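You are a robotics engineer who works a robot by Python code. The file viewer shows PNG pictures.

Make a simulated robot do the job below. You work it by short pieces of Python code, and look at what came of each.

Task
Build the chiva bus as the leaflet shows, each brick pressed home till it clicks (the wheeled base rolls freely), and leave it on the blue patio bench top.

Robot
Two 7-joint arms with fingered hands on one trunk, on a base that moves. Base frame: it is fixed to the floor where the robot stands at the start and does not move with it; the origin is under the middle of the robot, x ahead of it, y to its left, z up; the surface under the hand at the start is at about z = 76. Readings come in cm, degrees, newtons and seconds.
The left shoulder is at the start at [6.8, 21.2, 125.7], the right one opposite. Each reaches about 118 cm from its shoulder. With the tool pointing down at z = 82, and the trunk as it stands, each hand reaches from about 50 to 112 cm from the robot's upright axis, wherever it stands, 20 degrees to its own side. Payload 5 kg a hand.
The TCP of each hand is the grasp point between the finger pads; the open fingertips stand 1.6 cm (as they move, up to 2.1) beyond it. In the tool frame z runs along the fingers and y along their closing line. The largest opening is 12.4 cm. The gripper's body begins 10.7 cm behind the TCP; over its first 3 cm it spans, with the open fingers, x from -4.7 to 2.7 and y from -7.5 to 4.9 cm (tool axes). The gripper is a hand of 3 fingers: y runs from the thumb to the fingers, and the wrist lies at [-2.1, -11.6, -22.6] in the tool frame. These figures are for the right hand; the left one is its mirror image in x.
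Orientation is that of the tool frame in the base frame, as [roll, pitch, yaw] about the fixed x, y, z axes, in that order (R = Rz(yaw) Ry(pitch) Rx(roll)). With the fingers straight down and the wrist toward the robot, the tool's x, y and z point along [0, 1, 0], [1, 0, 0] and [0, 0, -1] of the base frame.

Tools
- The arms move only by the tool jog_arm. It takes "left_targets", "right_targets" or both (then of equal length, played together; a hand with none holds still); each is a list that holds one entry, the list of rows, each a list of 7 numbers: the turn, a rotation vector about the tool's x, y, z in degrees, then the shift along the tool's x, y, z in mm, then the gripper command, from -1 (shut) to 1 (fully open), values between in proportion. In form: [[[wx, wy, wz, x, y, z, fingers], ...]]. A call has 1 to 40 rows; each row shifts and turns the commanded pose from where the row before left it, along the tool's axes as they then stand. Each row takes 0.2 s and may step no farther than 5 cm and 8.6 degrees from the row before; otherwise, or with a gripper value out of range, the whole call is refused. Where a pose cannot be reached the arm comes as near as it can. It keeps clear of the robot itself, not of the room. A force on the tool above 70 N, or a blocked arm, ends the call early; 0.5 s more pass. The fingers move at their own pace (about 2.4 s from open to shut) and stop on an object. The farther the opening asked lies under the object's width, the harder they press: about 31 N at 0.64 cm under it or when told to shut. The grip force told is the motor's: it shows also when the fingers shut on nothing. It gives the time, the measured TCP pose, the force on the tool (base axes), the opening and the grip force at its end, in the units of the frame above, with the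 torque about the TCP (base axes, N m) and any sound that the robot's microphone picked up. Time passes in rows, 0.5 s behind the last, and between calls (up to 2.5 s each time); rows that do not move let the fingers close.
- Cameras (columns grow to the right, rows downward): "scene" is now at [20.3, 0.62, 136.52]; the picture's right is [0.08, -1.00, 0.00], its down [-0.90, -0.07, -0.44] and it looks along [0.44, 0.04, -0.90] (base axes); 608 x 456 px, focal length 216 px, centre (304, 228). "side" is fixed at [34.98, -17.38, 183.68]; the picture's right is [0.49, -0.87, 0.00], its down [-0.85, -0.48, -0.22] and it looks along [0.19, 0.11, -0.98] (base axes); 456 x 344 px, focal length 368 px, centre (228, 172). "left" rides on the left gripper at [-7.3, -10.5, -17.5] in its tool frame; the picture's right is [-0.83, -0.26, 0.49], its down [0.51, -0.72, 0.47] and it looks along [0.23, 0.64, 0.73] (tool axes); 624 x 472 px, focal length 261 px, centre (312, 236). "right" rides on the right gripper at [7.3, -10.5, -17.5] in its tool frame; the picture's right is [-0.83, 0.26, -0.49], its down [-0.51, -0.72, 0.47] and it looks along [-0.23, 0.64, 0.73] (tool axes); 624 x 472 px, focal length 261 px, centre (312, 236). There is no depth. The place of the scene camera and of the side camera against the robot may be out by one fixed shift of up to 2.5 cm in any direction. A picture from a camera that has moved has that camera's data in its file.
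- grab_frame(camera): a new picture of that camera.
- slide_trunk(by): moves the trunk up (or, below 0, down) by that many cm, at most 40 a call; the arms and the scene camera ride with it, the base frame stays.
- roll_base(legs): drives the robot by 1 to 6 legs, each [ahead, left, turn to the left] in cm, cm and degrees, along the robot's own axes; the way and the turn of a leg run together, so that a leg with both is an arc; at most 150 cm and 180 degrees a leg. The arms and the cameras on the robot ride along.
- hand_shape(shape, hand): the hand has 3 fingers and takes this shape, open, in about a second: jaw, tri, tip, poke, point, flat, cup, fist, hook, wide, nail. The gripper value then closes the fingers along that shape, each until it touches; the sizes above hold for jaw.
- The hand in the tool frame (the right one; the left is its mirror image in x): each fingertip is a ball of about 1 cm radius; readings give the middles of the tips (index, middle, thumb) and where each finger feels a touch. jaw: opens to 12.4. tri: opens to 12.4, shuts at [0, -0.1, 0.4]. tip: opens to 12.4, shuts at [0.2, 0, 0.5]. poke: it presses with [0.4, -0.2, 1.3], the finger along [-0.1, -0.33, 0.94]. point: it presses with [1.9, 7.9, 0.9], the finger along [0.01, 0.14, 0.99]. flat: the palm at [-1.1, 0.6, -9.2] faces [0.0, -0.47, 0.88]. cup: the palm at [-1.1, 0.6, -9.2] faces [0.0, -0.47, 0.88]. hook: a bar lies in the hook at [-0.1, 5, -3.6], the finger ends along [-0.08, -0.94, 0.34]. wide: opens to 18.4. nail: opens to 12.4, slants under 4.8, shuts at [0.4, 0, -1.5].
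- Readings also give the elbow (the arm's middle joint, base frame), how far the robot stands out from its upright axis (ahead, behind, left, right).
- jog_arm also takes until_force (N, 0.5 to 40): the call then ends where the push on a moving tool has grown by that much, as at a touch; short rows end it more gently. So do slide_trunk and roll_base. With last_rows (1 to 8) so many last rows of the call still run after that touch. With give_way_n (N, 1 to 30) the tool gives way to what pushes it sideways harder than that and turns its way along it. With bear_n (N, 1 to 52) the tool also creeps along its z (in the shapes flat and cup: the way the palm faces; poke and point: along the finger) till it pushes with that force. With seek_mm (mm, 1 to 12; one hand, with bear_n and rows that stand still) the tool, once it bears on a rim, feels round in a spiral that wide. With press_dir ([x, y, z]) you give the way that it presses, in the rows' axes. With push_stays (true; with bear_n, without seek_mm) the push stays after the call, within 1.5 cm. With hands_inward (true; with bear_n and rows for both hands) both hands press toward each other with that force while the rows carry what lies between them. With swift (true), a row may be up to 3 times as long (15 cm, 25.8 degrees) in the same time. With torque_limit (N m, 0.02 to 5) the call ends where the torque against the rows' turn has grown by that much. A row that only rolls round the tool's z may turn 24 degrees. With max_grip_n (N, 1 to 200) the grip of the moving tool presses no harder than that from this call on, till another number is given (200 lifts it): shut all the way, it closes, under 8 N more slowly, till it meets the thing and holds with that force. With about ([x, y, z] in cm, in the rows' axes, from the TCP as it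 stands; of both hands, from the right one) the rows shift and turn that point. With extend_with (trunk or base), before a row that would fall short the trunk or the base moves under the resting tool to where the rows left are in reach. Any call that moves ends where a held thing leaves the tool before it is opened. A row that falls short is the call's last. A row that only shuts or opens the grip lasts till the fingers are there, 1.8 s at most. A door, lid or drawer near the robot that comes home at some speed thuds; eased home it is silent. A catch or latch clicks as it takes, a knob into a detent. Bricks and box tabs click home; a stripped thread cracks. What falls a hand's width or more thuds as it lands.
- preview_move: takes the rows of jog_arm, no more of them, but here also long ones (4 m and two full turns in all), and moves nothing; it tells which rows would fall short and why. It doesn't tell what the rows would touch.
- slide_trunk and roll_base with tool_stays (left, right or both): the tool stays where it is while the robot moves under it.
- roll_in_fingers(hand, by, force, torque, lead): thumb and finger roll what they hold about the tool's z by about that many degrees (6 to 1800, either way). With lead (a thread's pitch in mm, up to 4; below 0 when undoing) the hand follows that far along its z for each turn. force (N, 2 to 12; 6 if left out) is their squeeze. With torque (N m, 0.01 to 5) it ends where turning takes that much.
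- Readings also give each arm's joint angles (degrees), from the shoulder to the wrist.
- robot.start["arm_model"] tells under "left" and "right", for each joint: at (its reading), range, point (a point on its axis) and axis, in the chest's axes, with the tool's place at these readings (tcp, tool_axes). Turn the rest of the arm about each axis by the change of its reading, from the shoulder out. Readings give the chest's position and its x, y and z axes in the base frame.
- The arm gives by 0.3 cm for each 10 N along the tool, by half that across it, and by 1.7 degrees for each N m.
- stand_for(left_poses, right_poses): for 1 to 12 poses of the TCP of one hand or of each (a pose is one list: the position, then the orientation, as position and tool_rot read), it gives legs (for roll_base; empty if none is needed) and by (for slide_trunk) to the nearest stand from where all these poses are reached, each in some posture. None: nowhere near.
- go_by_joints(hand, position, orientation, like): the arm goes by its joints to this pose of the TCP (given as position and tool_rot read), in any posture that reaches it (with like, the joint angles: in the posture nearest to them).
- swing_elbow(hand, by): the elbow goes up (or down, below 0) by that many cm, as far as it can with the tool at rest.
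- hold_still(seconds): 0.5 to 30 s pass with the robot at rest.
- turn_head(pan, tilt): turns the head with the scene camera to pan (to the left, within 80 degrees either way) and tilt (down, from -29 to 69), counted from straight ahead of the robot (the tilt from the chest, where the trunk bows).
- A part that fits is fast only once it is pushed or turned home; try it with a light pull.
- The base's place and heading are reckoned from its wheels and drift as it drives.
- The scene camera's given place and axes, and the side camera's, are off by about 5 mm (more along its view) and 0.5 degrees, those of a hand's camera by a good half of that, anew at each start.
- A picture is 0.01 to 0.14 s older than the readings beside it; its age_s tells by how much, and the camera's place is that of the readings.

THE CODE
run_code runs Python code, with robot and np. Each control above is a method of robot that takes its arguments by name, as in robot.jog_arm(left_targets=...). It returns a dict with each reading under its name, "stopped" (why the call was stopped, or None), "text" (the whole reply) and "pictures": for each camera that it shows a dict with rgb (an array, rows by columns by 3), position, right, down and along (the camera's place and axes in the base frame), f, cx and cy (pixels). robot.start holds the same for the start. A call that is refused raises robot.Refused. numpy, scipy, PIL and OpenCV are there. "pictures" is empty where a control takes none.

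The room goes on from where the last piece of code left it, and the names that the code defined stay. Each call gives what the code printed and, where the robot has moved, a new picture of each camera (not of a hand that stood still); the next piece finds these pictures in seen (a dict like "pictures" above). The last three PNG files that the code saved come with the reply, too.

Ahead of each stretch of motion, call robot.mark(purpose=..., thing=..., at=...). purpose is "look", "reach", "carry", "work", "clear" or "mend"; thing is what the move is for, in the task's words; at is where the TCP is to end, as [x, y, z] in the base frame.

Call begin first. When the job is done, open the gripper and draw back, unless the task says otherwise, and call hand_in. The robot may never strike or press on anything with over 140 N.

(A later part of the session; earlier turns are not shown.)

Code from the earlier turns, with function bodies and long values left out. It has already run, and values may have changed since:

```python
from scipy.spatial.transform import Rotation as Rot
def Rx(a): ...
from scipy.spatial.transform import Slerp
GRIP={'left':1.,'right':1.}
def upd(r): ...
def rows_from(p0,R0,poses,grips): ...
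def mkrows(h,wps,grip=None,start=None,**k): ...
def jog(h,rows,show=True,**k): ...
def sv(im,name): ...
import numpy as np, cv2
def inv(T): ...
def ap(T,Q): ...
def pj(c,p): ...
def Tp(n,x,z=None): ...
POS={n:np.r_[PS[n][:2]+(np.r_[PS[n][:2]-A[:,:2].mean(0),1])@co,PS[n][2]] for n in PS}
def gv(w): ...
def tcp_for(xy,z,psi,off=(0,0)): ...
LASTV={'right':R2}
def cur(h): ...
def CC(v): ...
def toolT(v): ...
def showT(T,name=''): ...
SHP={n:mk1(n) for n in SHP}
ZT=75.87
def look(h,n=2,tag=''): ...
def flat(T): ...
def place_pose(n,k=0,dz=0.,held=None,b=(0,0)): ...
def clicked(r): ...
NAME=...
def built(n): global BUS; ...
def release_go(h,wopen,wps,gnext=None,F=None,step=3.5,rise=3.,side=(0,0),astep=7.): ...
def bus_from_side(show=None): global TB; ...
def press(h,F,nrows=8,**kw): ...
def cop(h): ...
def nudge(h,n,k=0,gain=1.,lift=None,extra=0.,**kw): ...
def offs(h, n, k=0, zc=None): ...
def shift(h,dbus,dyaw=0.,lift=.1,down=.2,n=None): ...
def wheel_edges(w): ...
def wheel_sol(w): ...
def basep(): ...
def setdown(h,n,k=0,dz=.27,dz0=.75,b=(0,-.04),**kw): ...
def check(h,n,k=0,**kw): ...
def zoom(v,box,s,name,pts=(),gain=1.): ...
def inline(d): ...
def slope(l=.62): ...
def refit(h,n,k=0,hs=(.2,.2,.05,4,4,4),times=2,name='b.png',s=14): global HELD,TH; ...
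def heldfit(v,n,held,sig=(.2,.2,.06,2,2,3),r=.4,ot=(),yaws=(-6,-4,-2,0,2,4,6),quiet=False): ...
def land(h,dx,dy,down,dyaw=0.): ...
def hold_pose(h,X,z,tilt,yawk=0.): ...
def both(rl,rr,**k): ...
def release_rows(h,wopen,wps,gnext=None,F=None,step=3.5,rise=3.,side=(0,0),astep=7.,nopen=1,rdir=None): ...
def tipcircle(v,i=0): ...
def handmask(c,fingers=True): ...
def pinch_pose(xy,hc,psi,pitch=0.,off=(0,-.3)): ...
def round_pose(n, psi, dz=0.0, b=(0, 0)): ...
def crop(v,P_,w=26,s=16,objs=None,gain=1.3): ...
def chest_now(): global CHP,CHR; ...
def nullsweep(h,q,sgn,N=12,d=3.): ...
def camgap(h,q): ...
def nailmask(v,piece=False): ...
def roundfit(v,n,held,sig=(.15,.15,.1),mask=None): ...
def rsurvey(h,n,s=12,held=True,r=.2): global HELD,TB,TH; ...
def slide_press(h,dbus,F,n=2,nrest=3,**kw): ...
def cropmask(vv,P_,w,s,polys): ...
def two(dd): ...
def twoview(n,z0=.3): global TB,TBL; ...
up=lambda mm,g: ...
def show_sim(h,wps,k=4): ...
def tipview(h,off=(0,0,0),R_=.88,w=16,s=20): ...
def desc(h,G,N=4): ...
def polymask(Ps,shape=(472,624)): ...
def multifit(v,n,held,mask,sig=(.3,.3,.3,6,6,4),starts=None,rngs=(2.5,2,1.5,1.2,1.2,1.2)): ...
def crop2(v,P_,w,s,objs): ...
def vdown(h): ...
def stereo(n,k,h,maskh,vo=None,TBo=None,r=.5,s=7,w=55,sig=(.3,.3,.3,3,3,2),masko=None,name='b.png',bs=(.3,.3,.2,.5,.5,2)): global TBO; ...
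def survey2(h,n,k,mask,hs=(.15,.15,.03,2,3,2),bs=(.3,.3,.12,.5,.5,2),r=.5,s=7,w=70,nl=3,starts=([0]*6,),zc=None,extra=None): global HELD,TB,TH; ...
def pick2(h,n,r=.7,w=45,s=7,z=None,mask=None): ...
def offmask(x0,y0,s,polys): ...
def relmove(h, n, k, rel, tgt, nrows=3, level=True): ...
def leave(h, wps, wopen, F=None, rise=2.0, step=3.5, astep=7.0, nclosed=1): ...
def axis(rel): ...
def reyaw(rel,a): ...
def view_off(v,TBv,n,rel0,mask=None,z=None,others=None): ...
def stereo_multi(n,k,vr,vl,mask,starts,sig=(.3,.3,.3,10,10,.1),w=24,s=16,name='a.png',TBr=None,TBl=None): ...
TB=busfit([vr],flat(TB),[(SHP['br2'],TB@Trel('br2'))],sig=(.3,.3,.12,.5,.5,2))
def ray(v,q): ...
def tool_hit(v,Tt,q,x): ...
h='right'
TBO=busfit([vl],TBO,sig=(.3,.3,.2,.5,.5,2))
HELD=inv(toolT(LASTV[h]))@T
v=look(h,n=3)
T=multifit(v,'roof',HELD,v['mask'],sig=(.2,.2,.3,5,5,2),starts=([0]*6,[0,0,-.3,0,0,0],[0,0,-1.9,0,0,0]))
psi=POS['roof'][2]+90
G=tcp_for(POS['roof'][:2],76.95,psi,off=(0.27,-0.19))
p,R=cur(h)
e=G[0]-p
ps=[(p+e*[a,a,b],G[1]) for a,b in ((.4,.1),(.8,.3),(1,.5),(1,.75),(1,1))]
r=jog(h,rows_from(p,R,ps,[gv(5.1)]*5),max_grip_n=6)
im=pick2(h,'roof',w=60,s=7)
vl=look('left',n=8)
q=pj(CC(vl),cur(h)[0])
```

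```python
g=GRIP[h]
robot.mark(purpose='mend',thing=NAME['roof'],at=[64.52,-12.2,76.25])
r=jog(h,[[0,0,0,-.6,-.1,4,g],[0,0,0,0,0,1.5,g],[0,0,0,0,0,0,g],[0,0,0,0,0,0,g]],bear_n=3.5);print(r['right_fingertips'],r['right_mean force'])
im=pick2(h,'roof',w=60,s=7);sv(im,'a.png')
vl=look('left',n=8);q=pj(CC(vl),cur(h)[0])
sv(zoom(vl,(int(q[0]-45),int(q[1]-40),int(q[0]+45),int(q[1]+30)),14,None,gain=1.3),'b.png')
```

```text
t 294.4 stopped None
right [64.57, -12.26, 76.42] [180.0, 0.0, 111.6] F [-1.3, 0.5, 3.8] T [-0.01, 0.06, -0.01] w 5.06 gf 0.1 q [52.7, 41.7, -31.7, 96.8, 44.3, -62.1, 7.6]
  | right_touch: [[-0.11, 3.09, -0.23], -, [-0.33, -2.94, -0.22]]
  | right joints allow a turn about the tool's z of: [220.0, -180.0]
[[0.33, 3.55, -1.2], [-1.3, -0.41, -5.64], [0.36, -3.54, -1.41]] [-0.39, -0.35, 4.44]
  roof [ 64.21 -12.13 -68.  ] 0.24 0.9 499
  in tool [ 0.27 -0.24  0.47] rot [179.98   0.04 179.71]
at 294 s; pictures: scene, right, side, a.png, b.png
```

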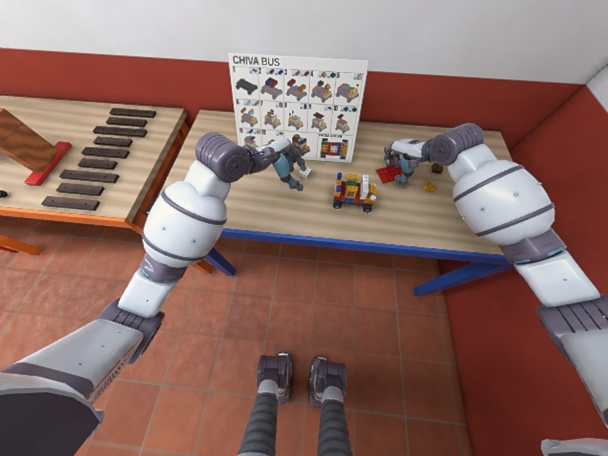

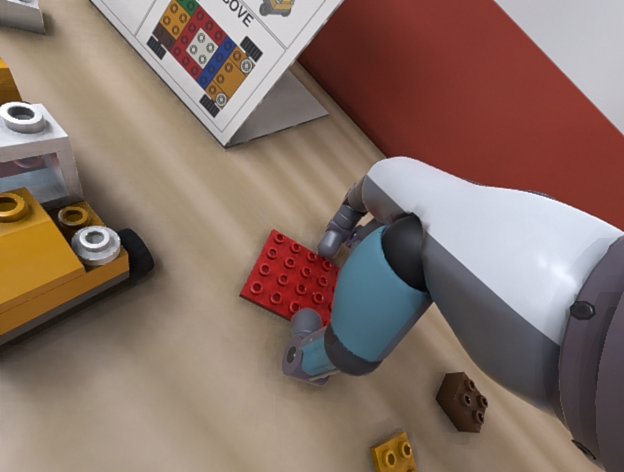

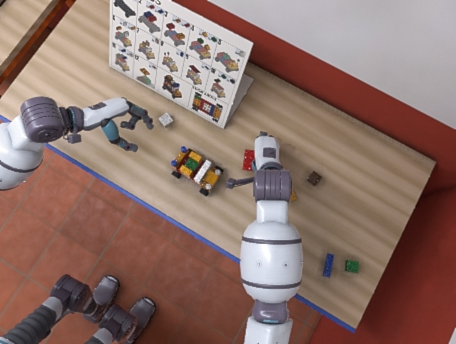

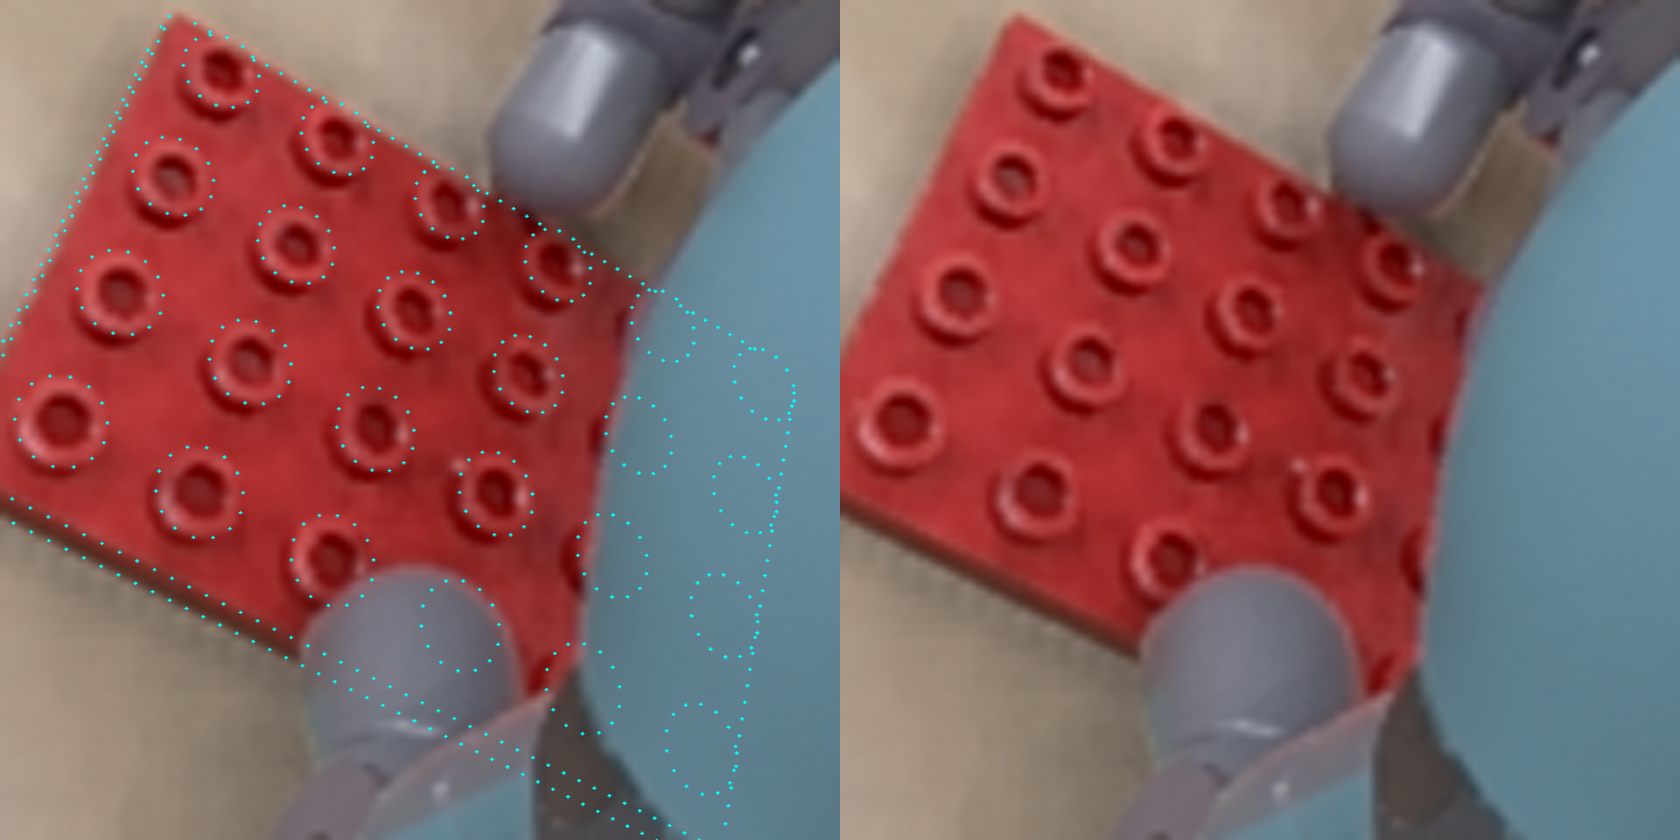

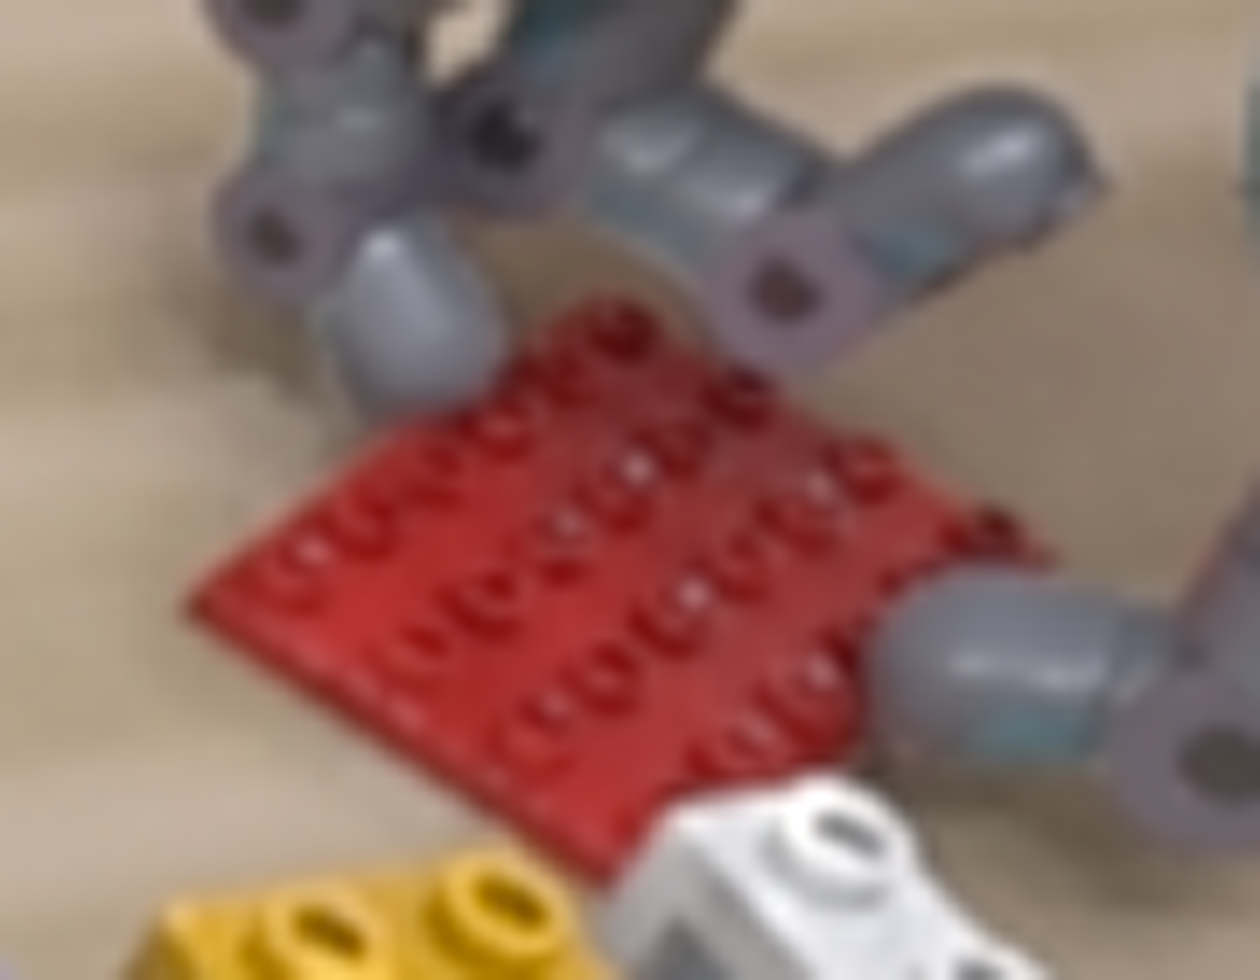

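```python
robot.mark(purpose='mend',thing=NAME['roof'],at=[64.55,-12.25,76.35])
r=jog(h,[[0,0,0,0,0,0,-1]]*2,bear_n=4,max_grip_n=6);print(r['right_fingertips'],r['right_mean force'])
v=look(h,n=3);T=multifit(v,'roof',inv(toolT(v))@Tp('roof',POS['roof'],ZT),v['mask'],sig=(.2,.2,.2,3,3,2),starts=([0]*6,));showT(T,'world')
sv(crop2(v,ap(T,[0,0,.3]),60,7,[(SHP['roof'],T)]),'a.png')
vl=look('left',n=6);q=pj(CC(vl),cur(h)[0])
sv(zoom(vl,(int(q[0]-45),int(q[1]-40),int(q[0]+45),int(q[1]+30)),14,None,gain=1.3),'b.png')
```

```text
t 295.3 stopped None
right [64.62, -12.23, 76.38] [179.8, -0.1, 111.5] F [0.2, 0.0, 3.5] T [0.04, -0.07, -0.06] w 5.04 gf 5.3 q [52.6, 41.7, -31.7, 96.8, 44.2, -61.9, 7.7]
  | right_touch: [[0.06, 3.09, -0.38], -, [0.4, -2.89, -0.4]]
  | right joints allow a turn about the tool's z of: [220.0, -180.0]
[[0.27, 3.51, -1.26], [-1.34, -0.44, -6.03], [0.4, -3.51, -1.49]] [0.33, 0.35, 3.13]
  s 4.3 rms 0.25 inl 0.91 [ 0.24 -0.24  0.41] rot [179.71   0.2  179.47]
  world [ 64.24 -12.12  75.86] rot [ -0.13  -0.17 -67.81]
at 295 s; pictures: scene, side, a.png, b.png
```

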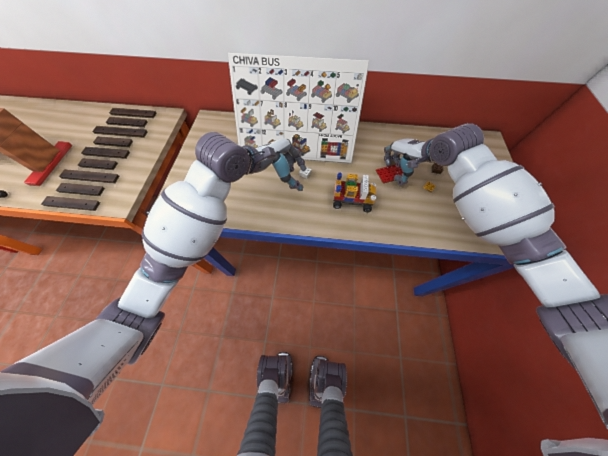

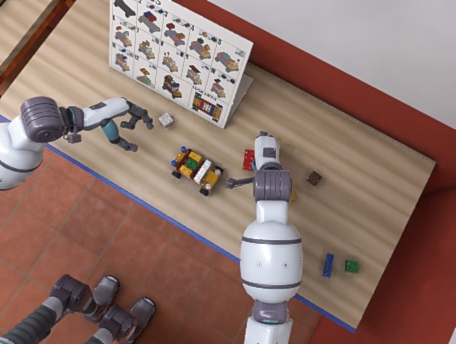

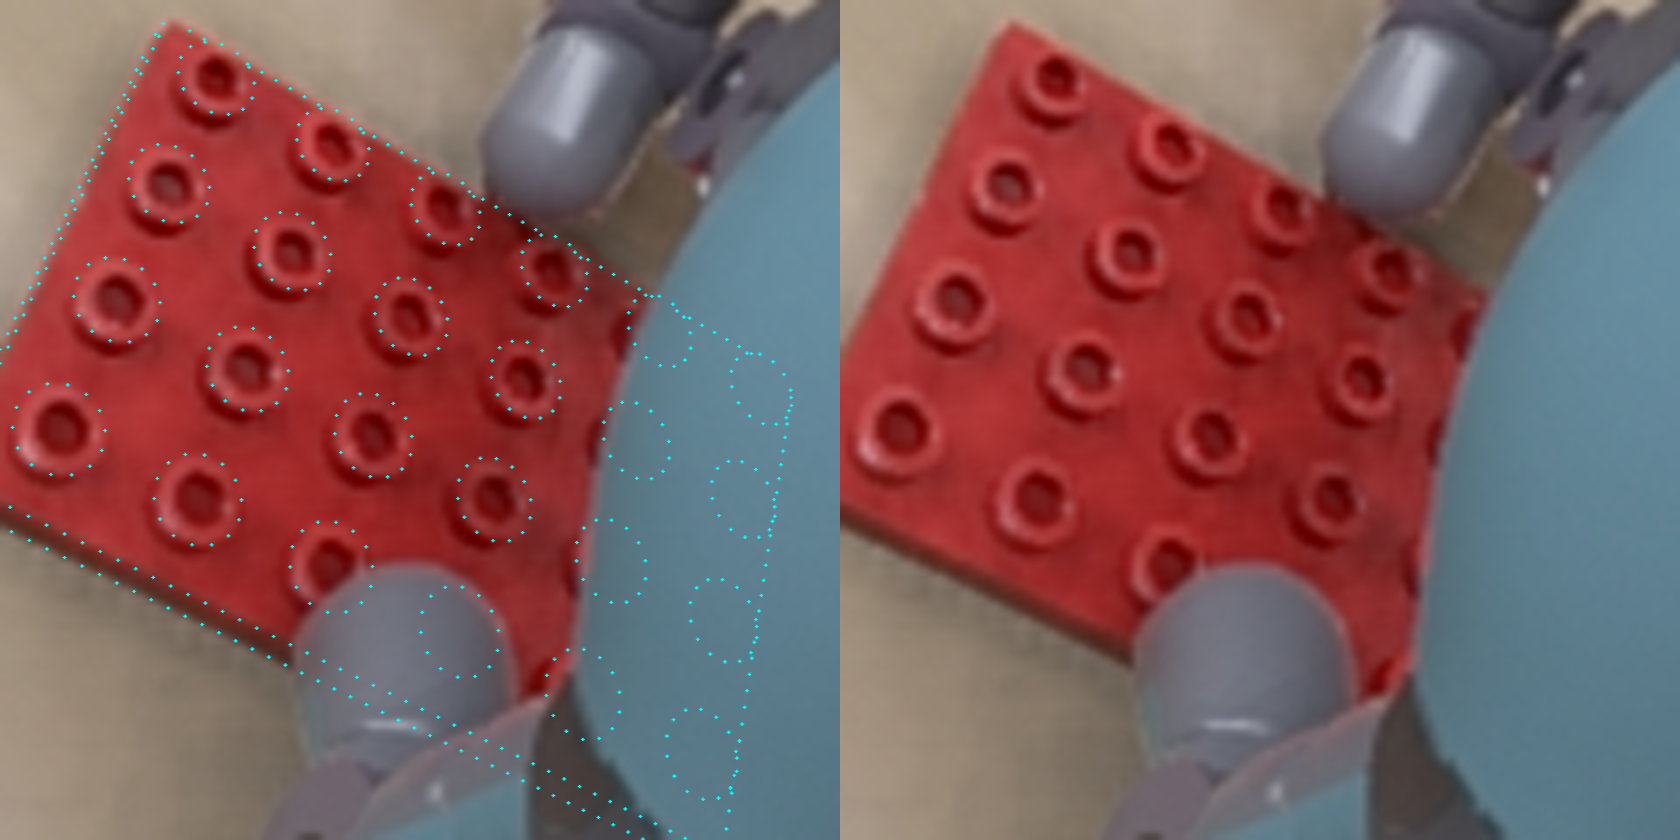

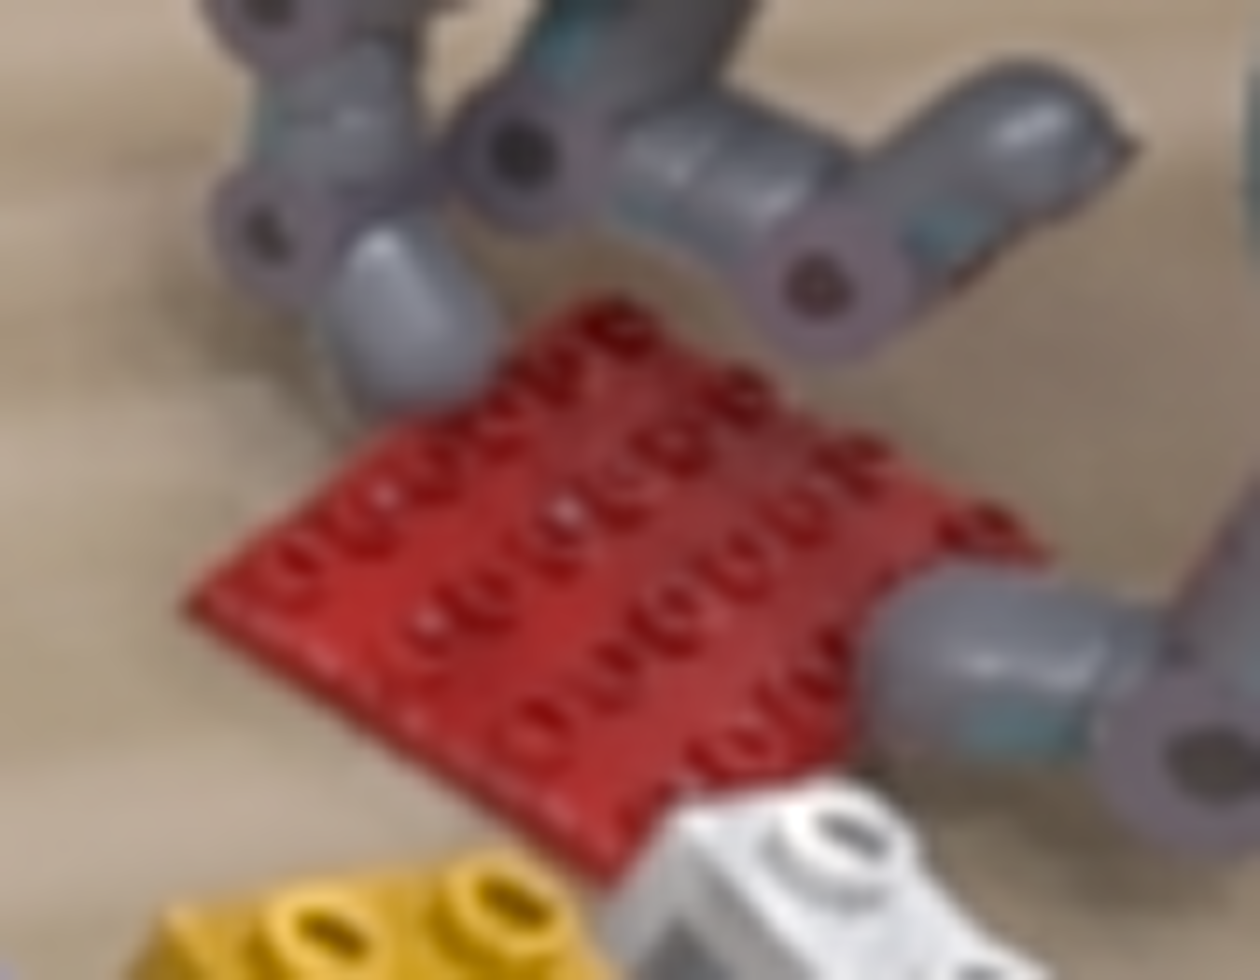

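```python
HELD=inv(toolT(LASTV[h]))@T
robot.mark(purpose='carry',thing=NAME['roof'],at=[64.6,-12.2,77.8])
r=jog(h,[[0,0,0,0,0,-1.5,-1],[0,0,0,0,0,-2,-1],[0,0,0,0,0,-4,-1],[0,0,0,0,0,-6,-1]]);print(r['right_fingertips'])
v=look(h,n=3);T=multifit(v,'roof',HELD,v['mask'],sig=(.2,.2,.3,5,5,2),starts=([0]*6,[0,0,-.3,0,0,0],[0,0,-1.2,0,0,0],[0,0,-.6,10,0,0],[0,0,-.6,-10,0,0]));showT(T,'world')
sv(crop2(v,ap(T,[0,0,.3]),70,6,[(SHP['roof'],T)]),'a.png')
vl=look('left',n=6);q=pj(CC(vl),cur(h)[0])
sv(zoom(vl,(int(q[0]-45),int(q[1]-40),int(q[0]+45),int(q[1]+30)),14,None,gain=1.3),'b.png')
```

```text
t 296.5 stopped None
right [64.37, -12.31, 77.52] [179.9, 0.0, 111.6] F [0.4, 0.4, -0.2] T [-0.01, 0.0, 0.0] w 4.97 gf 6.3 q [53.1, 42.0, -31.5, 97.7, 44.6, -63.1, 8.0]
  | right_touch: [[0.29, 2.9, -0.28], -, [0.5, -2.83, -0.51]]
  | right joints allow a turn about the tool's z of: [100.0, -180.0]
[[0.3, 3.35, -1.28], [-1.3, -0.28, -7.11], [0.28, -3.46, -1.49]]
  s 3.7 rms 0.39 inl 0.59 [ 0.01 -0.12  0.44] rot [-177.37    2.5   179.83]
  s 3.3 rms 0.40 inl 0.48 [ 0.22 -0.1   1.11] rot [-176.36   -9.18  179.42]
  s 3.0 rms 0.40 inl 0.45 [ 0.3  -0.34  0.52] rot [177.08  -3.55 178.19]
  world [ 64.33 -12.35  76.99] rot [  2.7   -2.46 -68.09]
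at 297 s; pictures: scene, right, side, a.png, b.png
```

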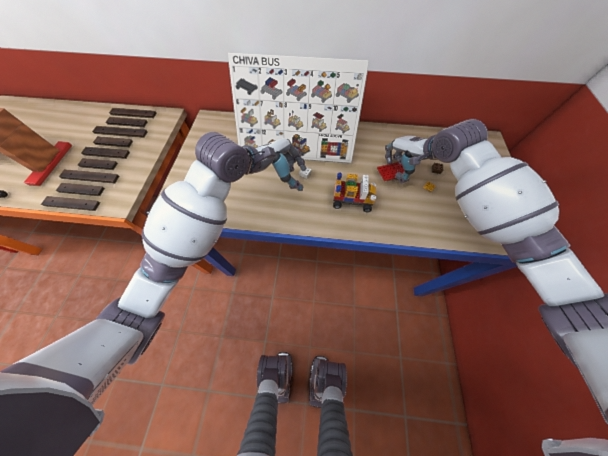

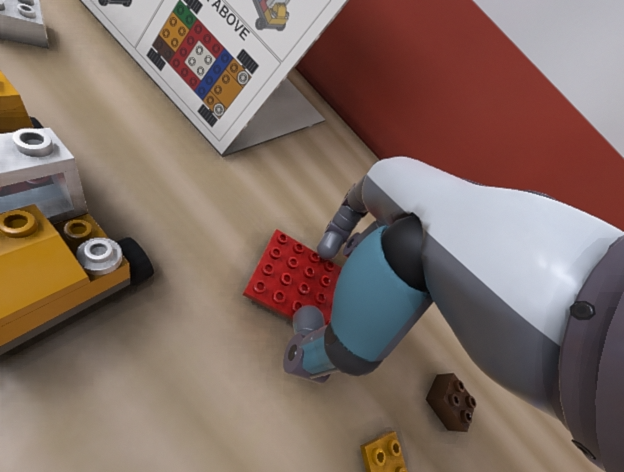

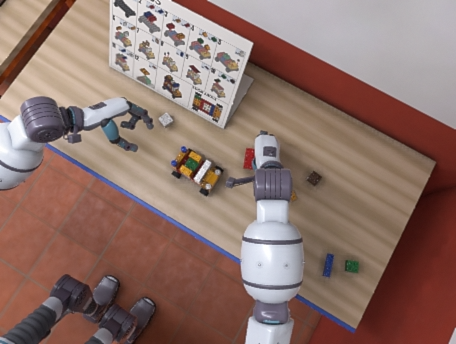

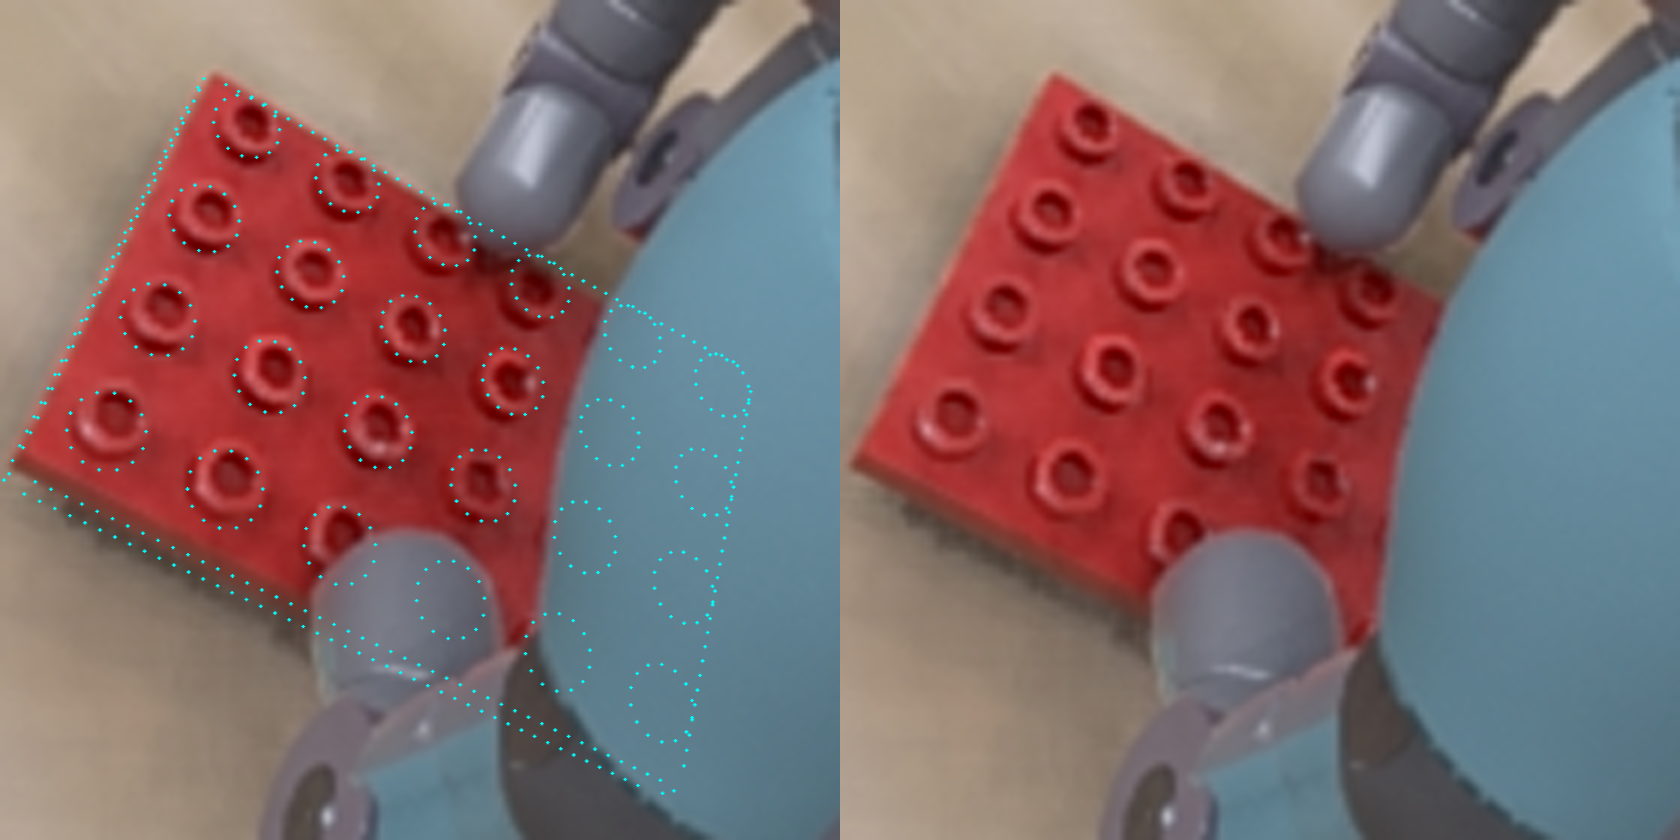

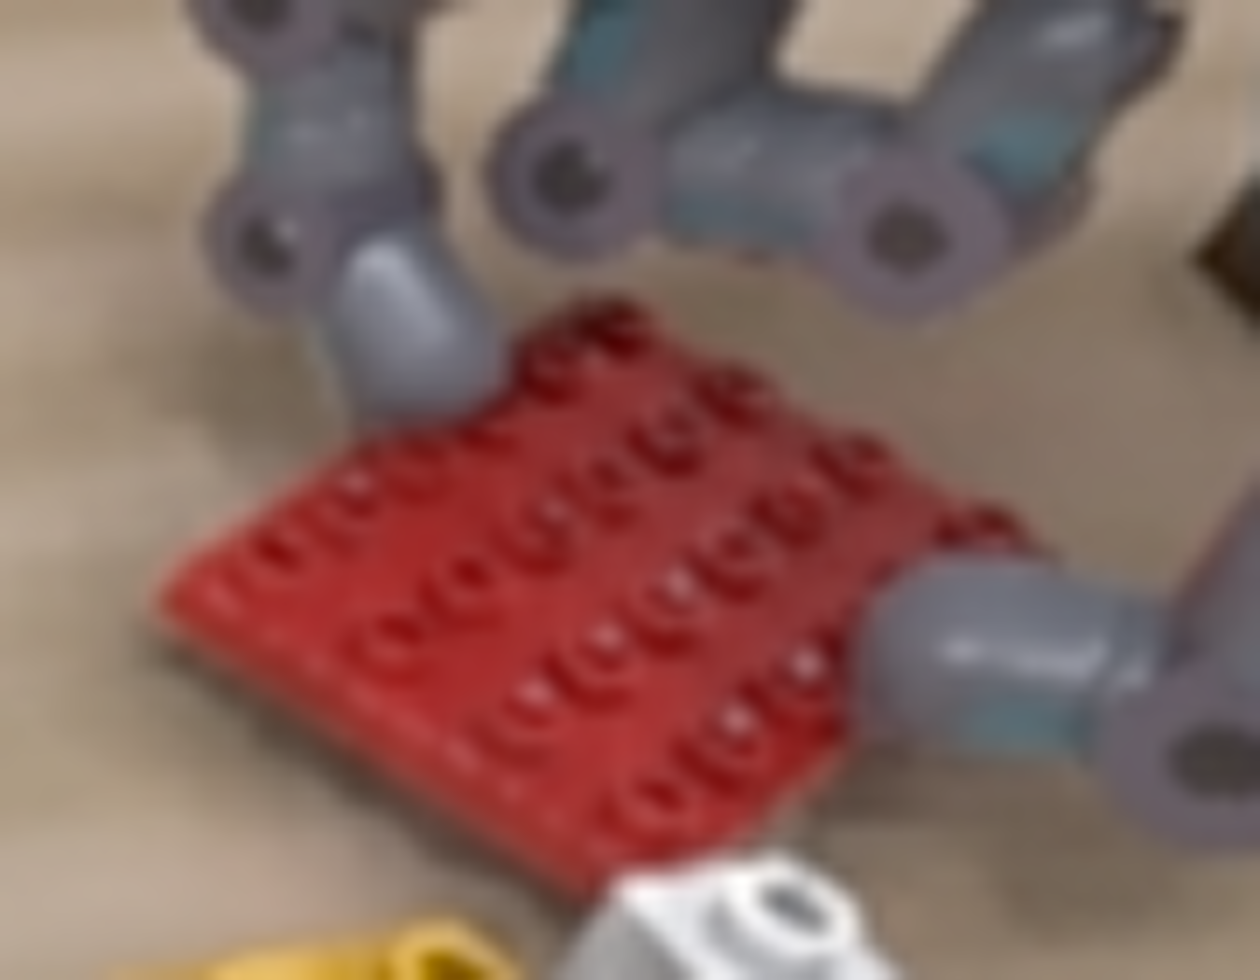

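```python
v=look(h,n=5)
box=(235,205,375,345);sv(zoom(v,box,7,None,gain=1.3),'b.png')
q=pj(CC(v),ap(T,[0,0,.3]));x0=int(np.clip(q[0]-70,0,484));y0=int(np.clip(q[1]-70,0,332));print(x0,y0)
MR=offmask(x0,y0,6,[[(452,200),(455,160),(500,60),(540,0),(840,0),(840,840),(250,840),(270,740),(305,700),(303,620),(320,560),(365,525),(420,518),(470,540),(505,600),(512,635),(530,620),(535,520),(560,390),(600,280),(610,200),(580,215),(555,255),(510,262),(470,240)]])
MR=np.maximum(MR,handmask(v,False))
T=multifit(v,'roof',inv(toolT(v))@T,MR,sig=(.3,.3,.4,6,6,3),starts=[[0,0,z,a,b,0] for z in (0,-.25) for a in (-2,2) for b in (-3,0,3)],rngs=(3,2.5,2,2,1.5,1.5,1.2,1.2,1.2));showT(T,'world')
HELD=inv(toolT(v))@T
sv(crop2(v,ap(T,[0,0,.3]),70,6,[(SHP['roof'],T)]),'a.png')
```

```text
241 217
  s 4.3 rms 0.26 inl 0.89 [ 0.02 -0.07  0.53] rot [ 179.81    0.54 -179.31]
  s 4.3 rms 0.26 inl 0.89 [ 0.02 -0.07  0.52] rot [ 179.77    0.57 -179.3 ]
  s 4.3 rms 0.26 inl 0.89 [ 0.02 -0.07  0.52] rot [ 179.78    0.51 -179.31]
  world [ 64.38 -12.32  76.91] rot [ -0.12  -0.5  -68.95]
at 297 s; pictures: b.png, a.png
```

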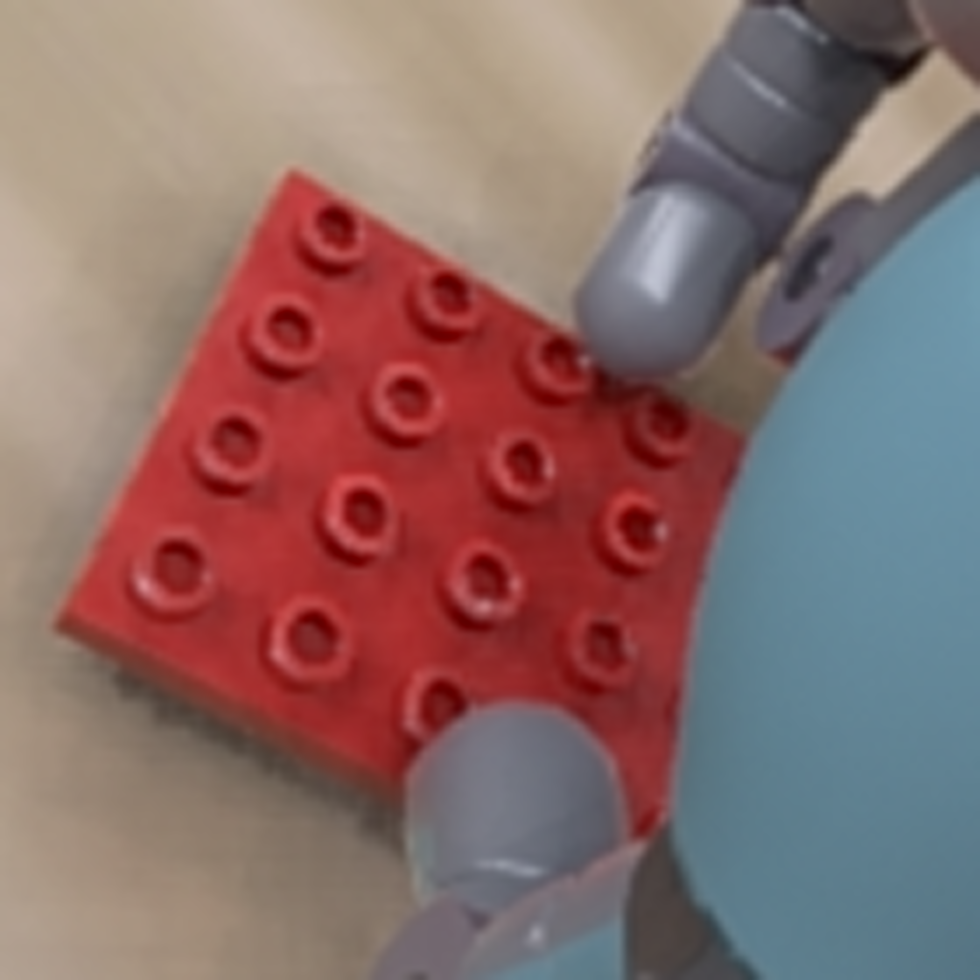

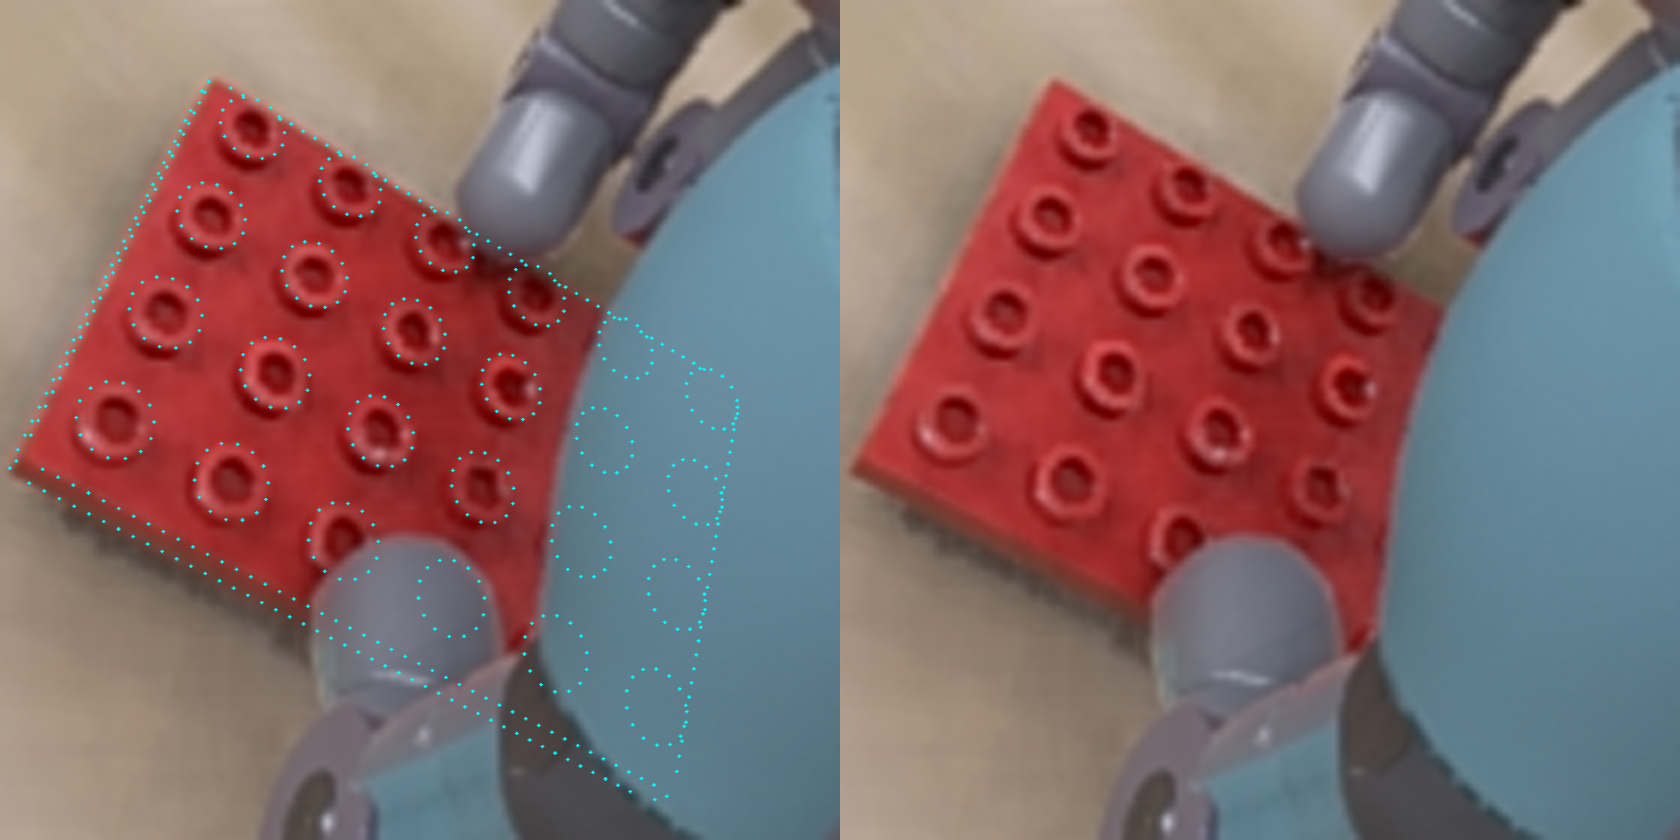

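```python
TB=flat(TB)
G=place_pose('roof',0,dz=1.1);print(G[0],Rot.from_matrix(G[1]).as_euler('xyz',degrees=True))
p,R=cur(h);sl=Slerp([0,1],Rot.from_matrix([R,G[1]]))
wps=[(p+[0,0,1.5],R),(np.array([63,-9.8,84.3]),sl(.25).as_matrix()),(np.array([59.5,-4.5,87.6]),sl(.6).as_matrix()),(G[0]+[1.2,-1.4,.9],sl(.97).as_matrix()),G]
rows=mkrows(h,wps,step=2.2,astep=4)+[[0,0,0,0,0,0,-1]];print(len(rows));print(robot.preview_move(right_targets=[rows])['text'])
robot.mark(purpose='carry',thing=NAME['roof'],at=[float(a) for a in G[0]])
r=jog(h,rows)
o=survey2(h,'roof',0,MR,hs=(.2,.2,.2,3,3,2),w=95,s=5)
rel=stereo('roof',0,h,MR,TBo=TBO,sig=(.3,.3,.3,2,2,1),w=80,s=5)
```

```text
[52.22  3.73 86.43] [179.81  -0.54  87.9 ]
14
every row is in reach
right fingertips at the last pose, as now bent (base frame): [[55.6, 3.9, 87.8], [51.9, 2.4, 93.5], [48.9, 4.1, 87.9]]
t 299.5 stopped None
right [52.12, 3.91, 86.41] [179.7, -0.6, 87.6] F [-1.1, 0.3, 0.2] T [0.0, 0.03, 0.04] w 4.97 gf 6.1 q [51.6, 31.3, -37.5, 124.6, 16.0, -96.1, 48.9]
  | right_touch: [[0.41, 2.99, -0.34], -, [0.69, -2.86, -0.55]]
  | right joints allow a turn about the tool's z of: [30.0, -240.0]
  s 4.3 rms 0.28 inl 0.83 [-0.01 -0.03  0.58] rot [ 179.78    0.46 -179.43]
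  fit6 d [-0.01 -0.04 -0.06  0.02  0.3   0.04] 0.34 0.67 681 sd [0.02 0.02 0.07 0.21 0.2  0.12]
  bus [52.05  2.26 78.99] rot [ -0.3    0.01 -92.75]
  piece vs seat (piece axes) [ 0.   -0.    1.05] rot [ 0.35  0.15 -0.07]
  offset [ 0.   -0.    1.05] yaw -0.07
  fit6 d [ 0.03  0.03 -0.01  0.27  0.11  0.07] 0.28 0.75 979 sd [0.02 0.04 0.05 0.17 0.14 0.1 ]
  bus in other view [52.02  2.37 79.17] rot [ -0.35   0.09 -92.57]
  stereo [-0.   -0.04  0.04 -0.25 -0.31 -0.14] 0.3 0.78 [0.01 0.01 0.01 0.22 0.16 0.13]
  vs seat (piece axes) [-0.   -0.04  1.1 ] rot [ 0.1  -0.16 -0.22]
  bus axes offset [-0.   -0.04  1.1 ]
at 300 s; pictures: scene, right, side, a.png, b.png
```

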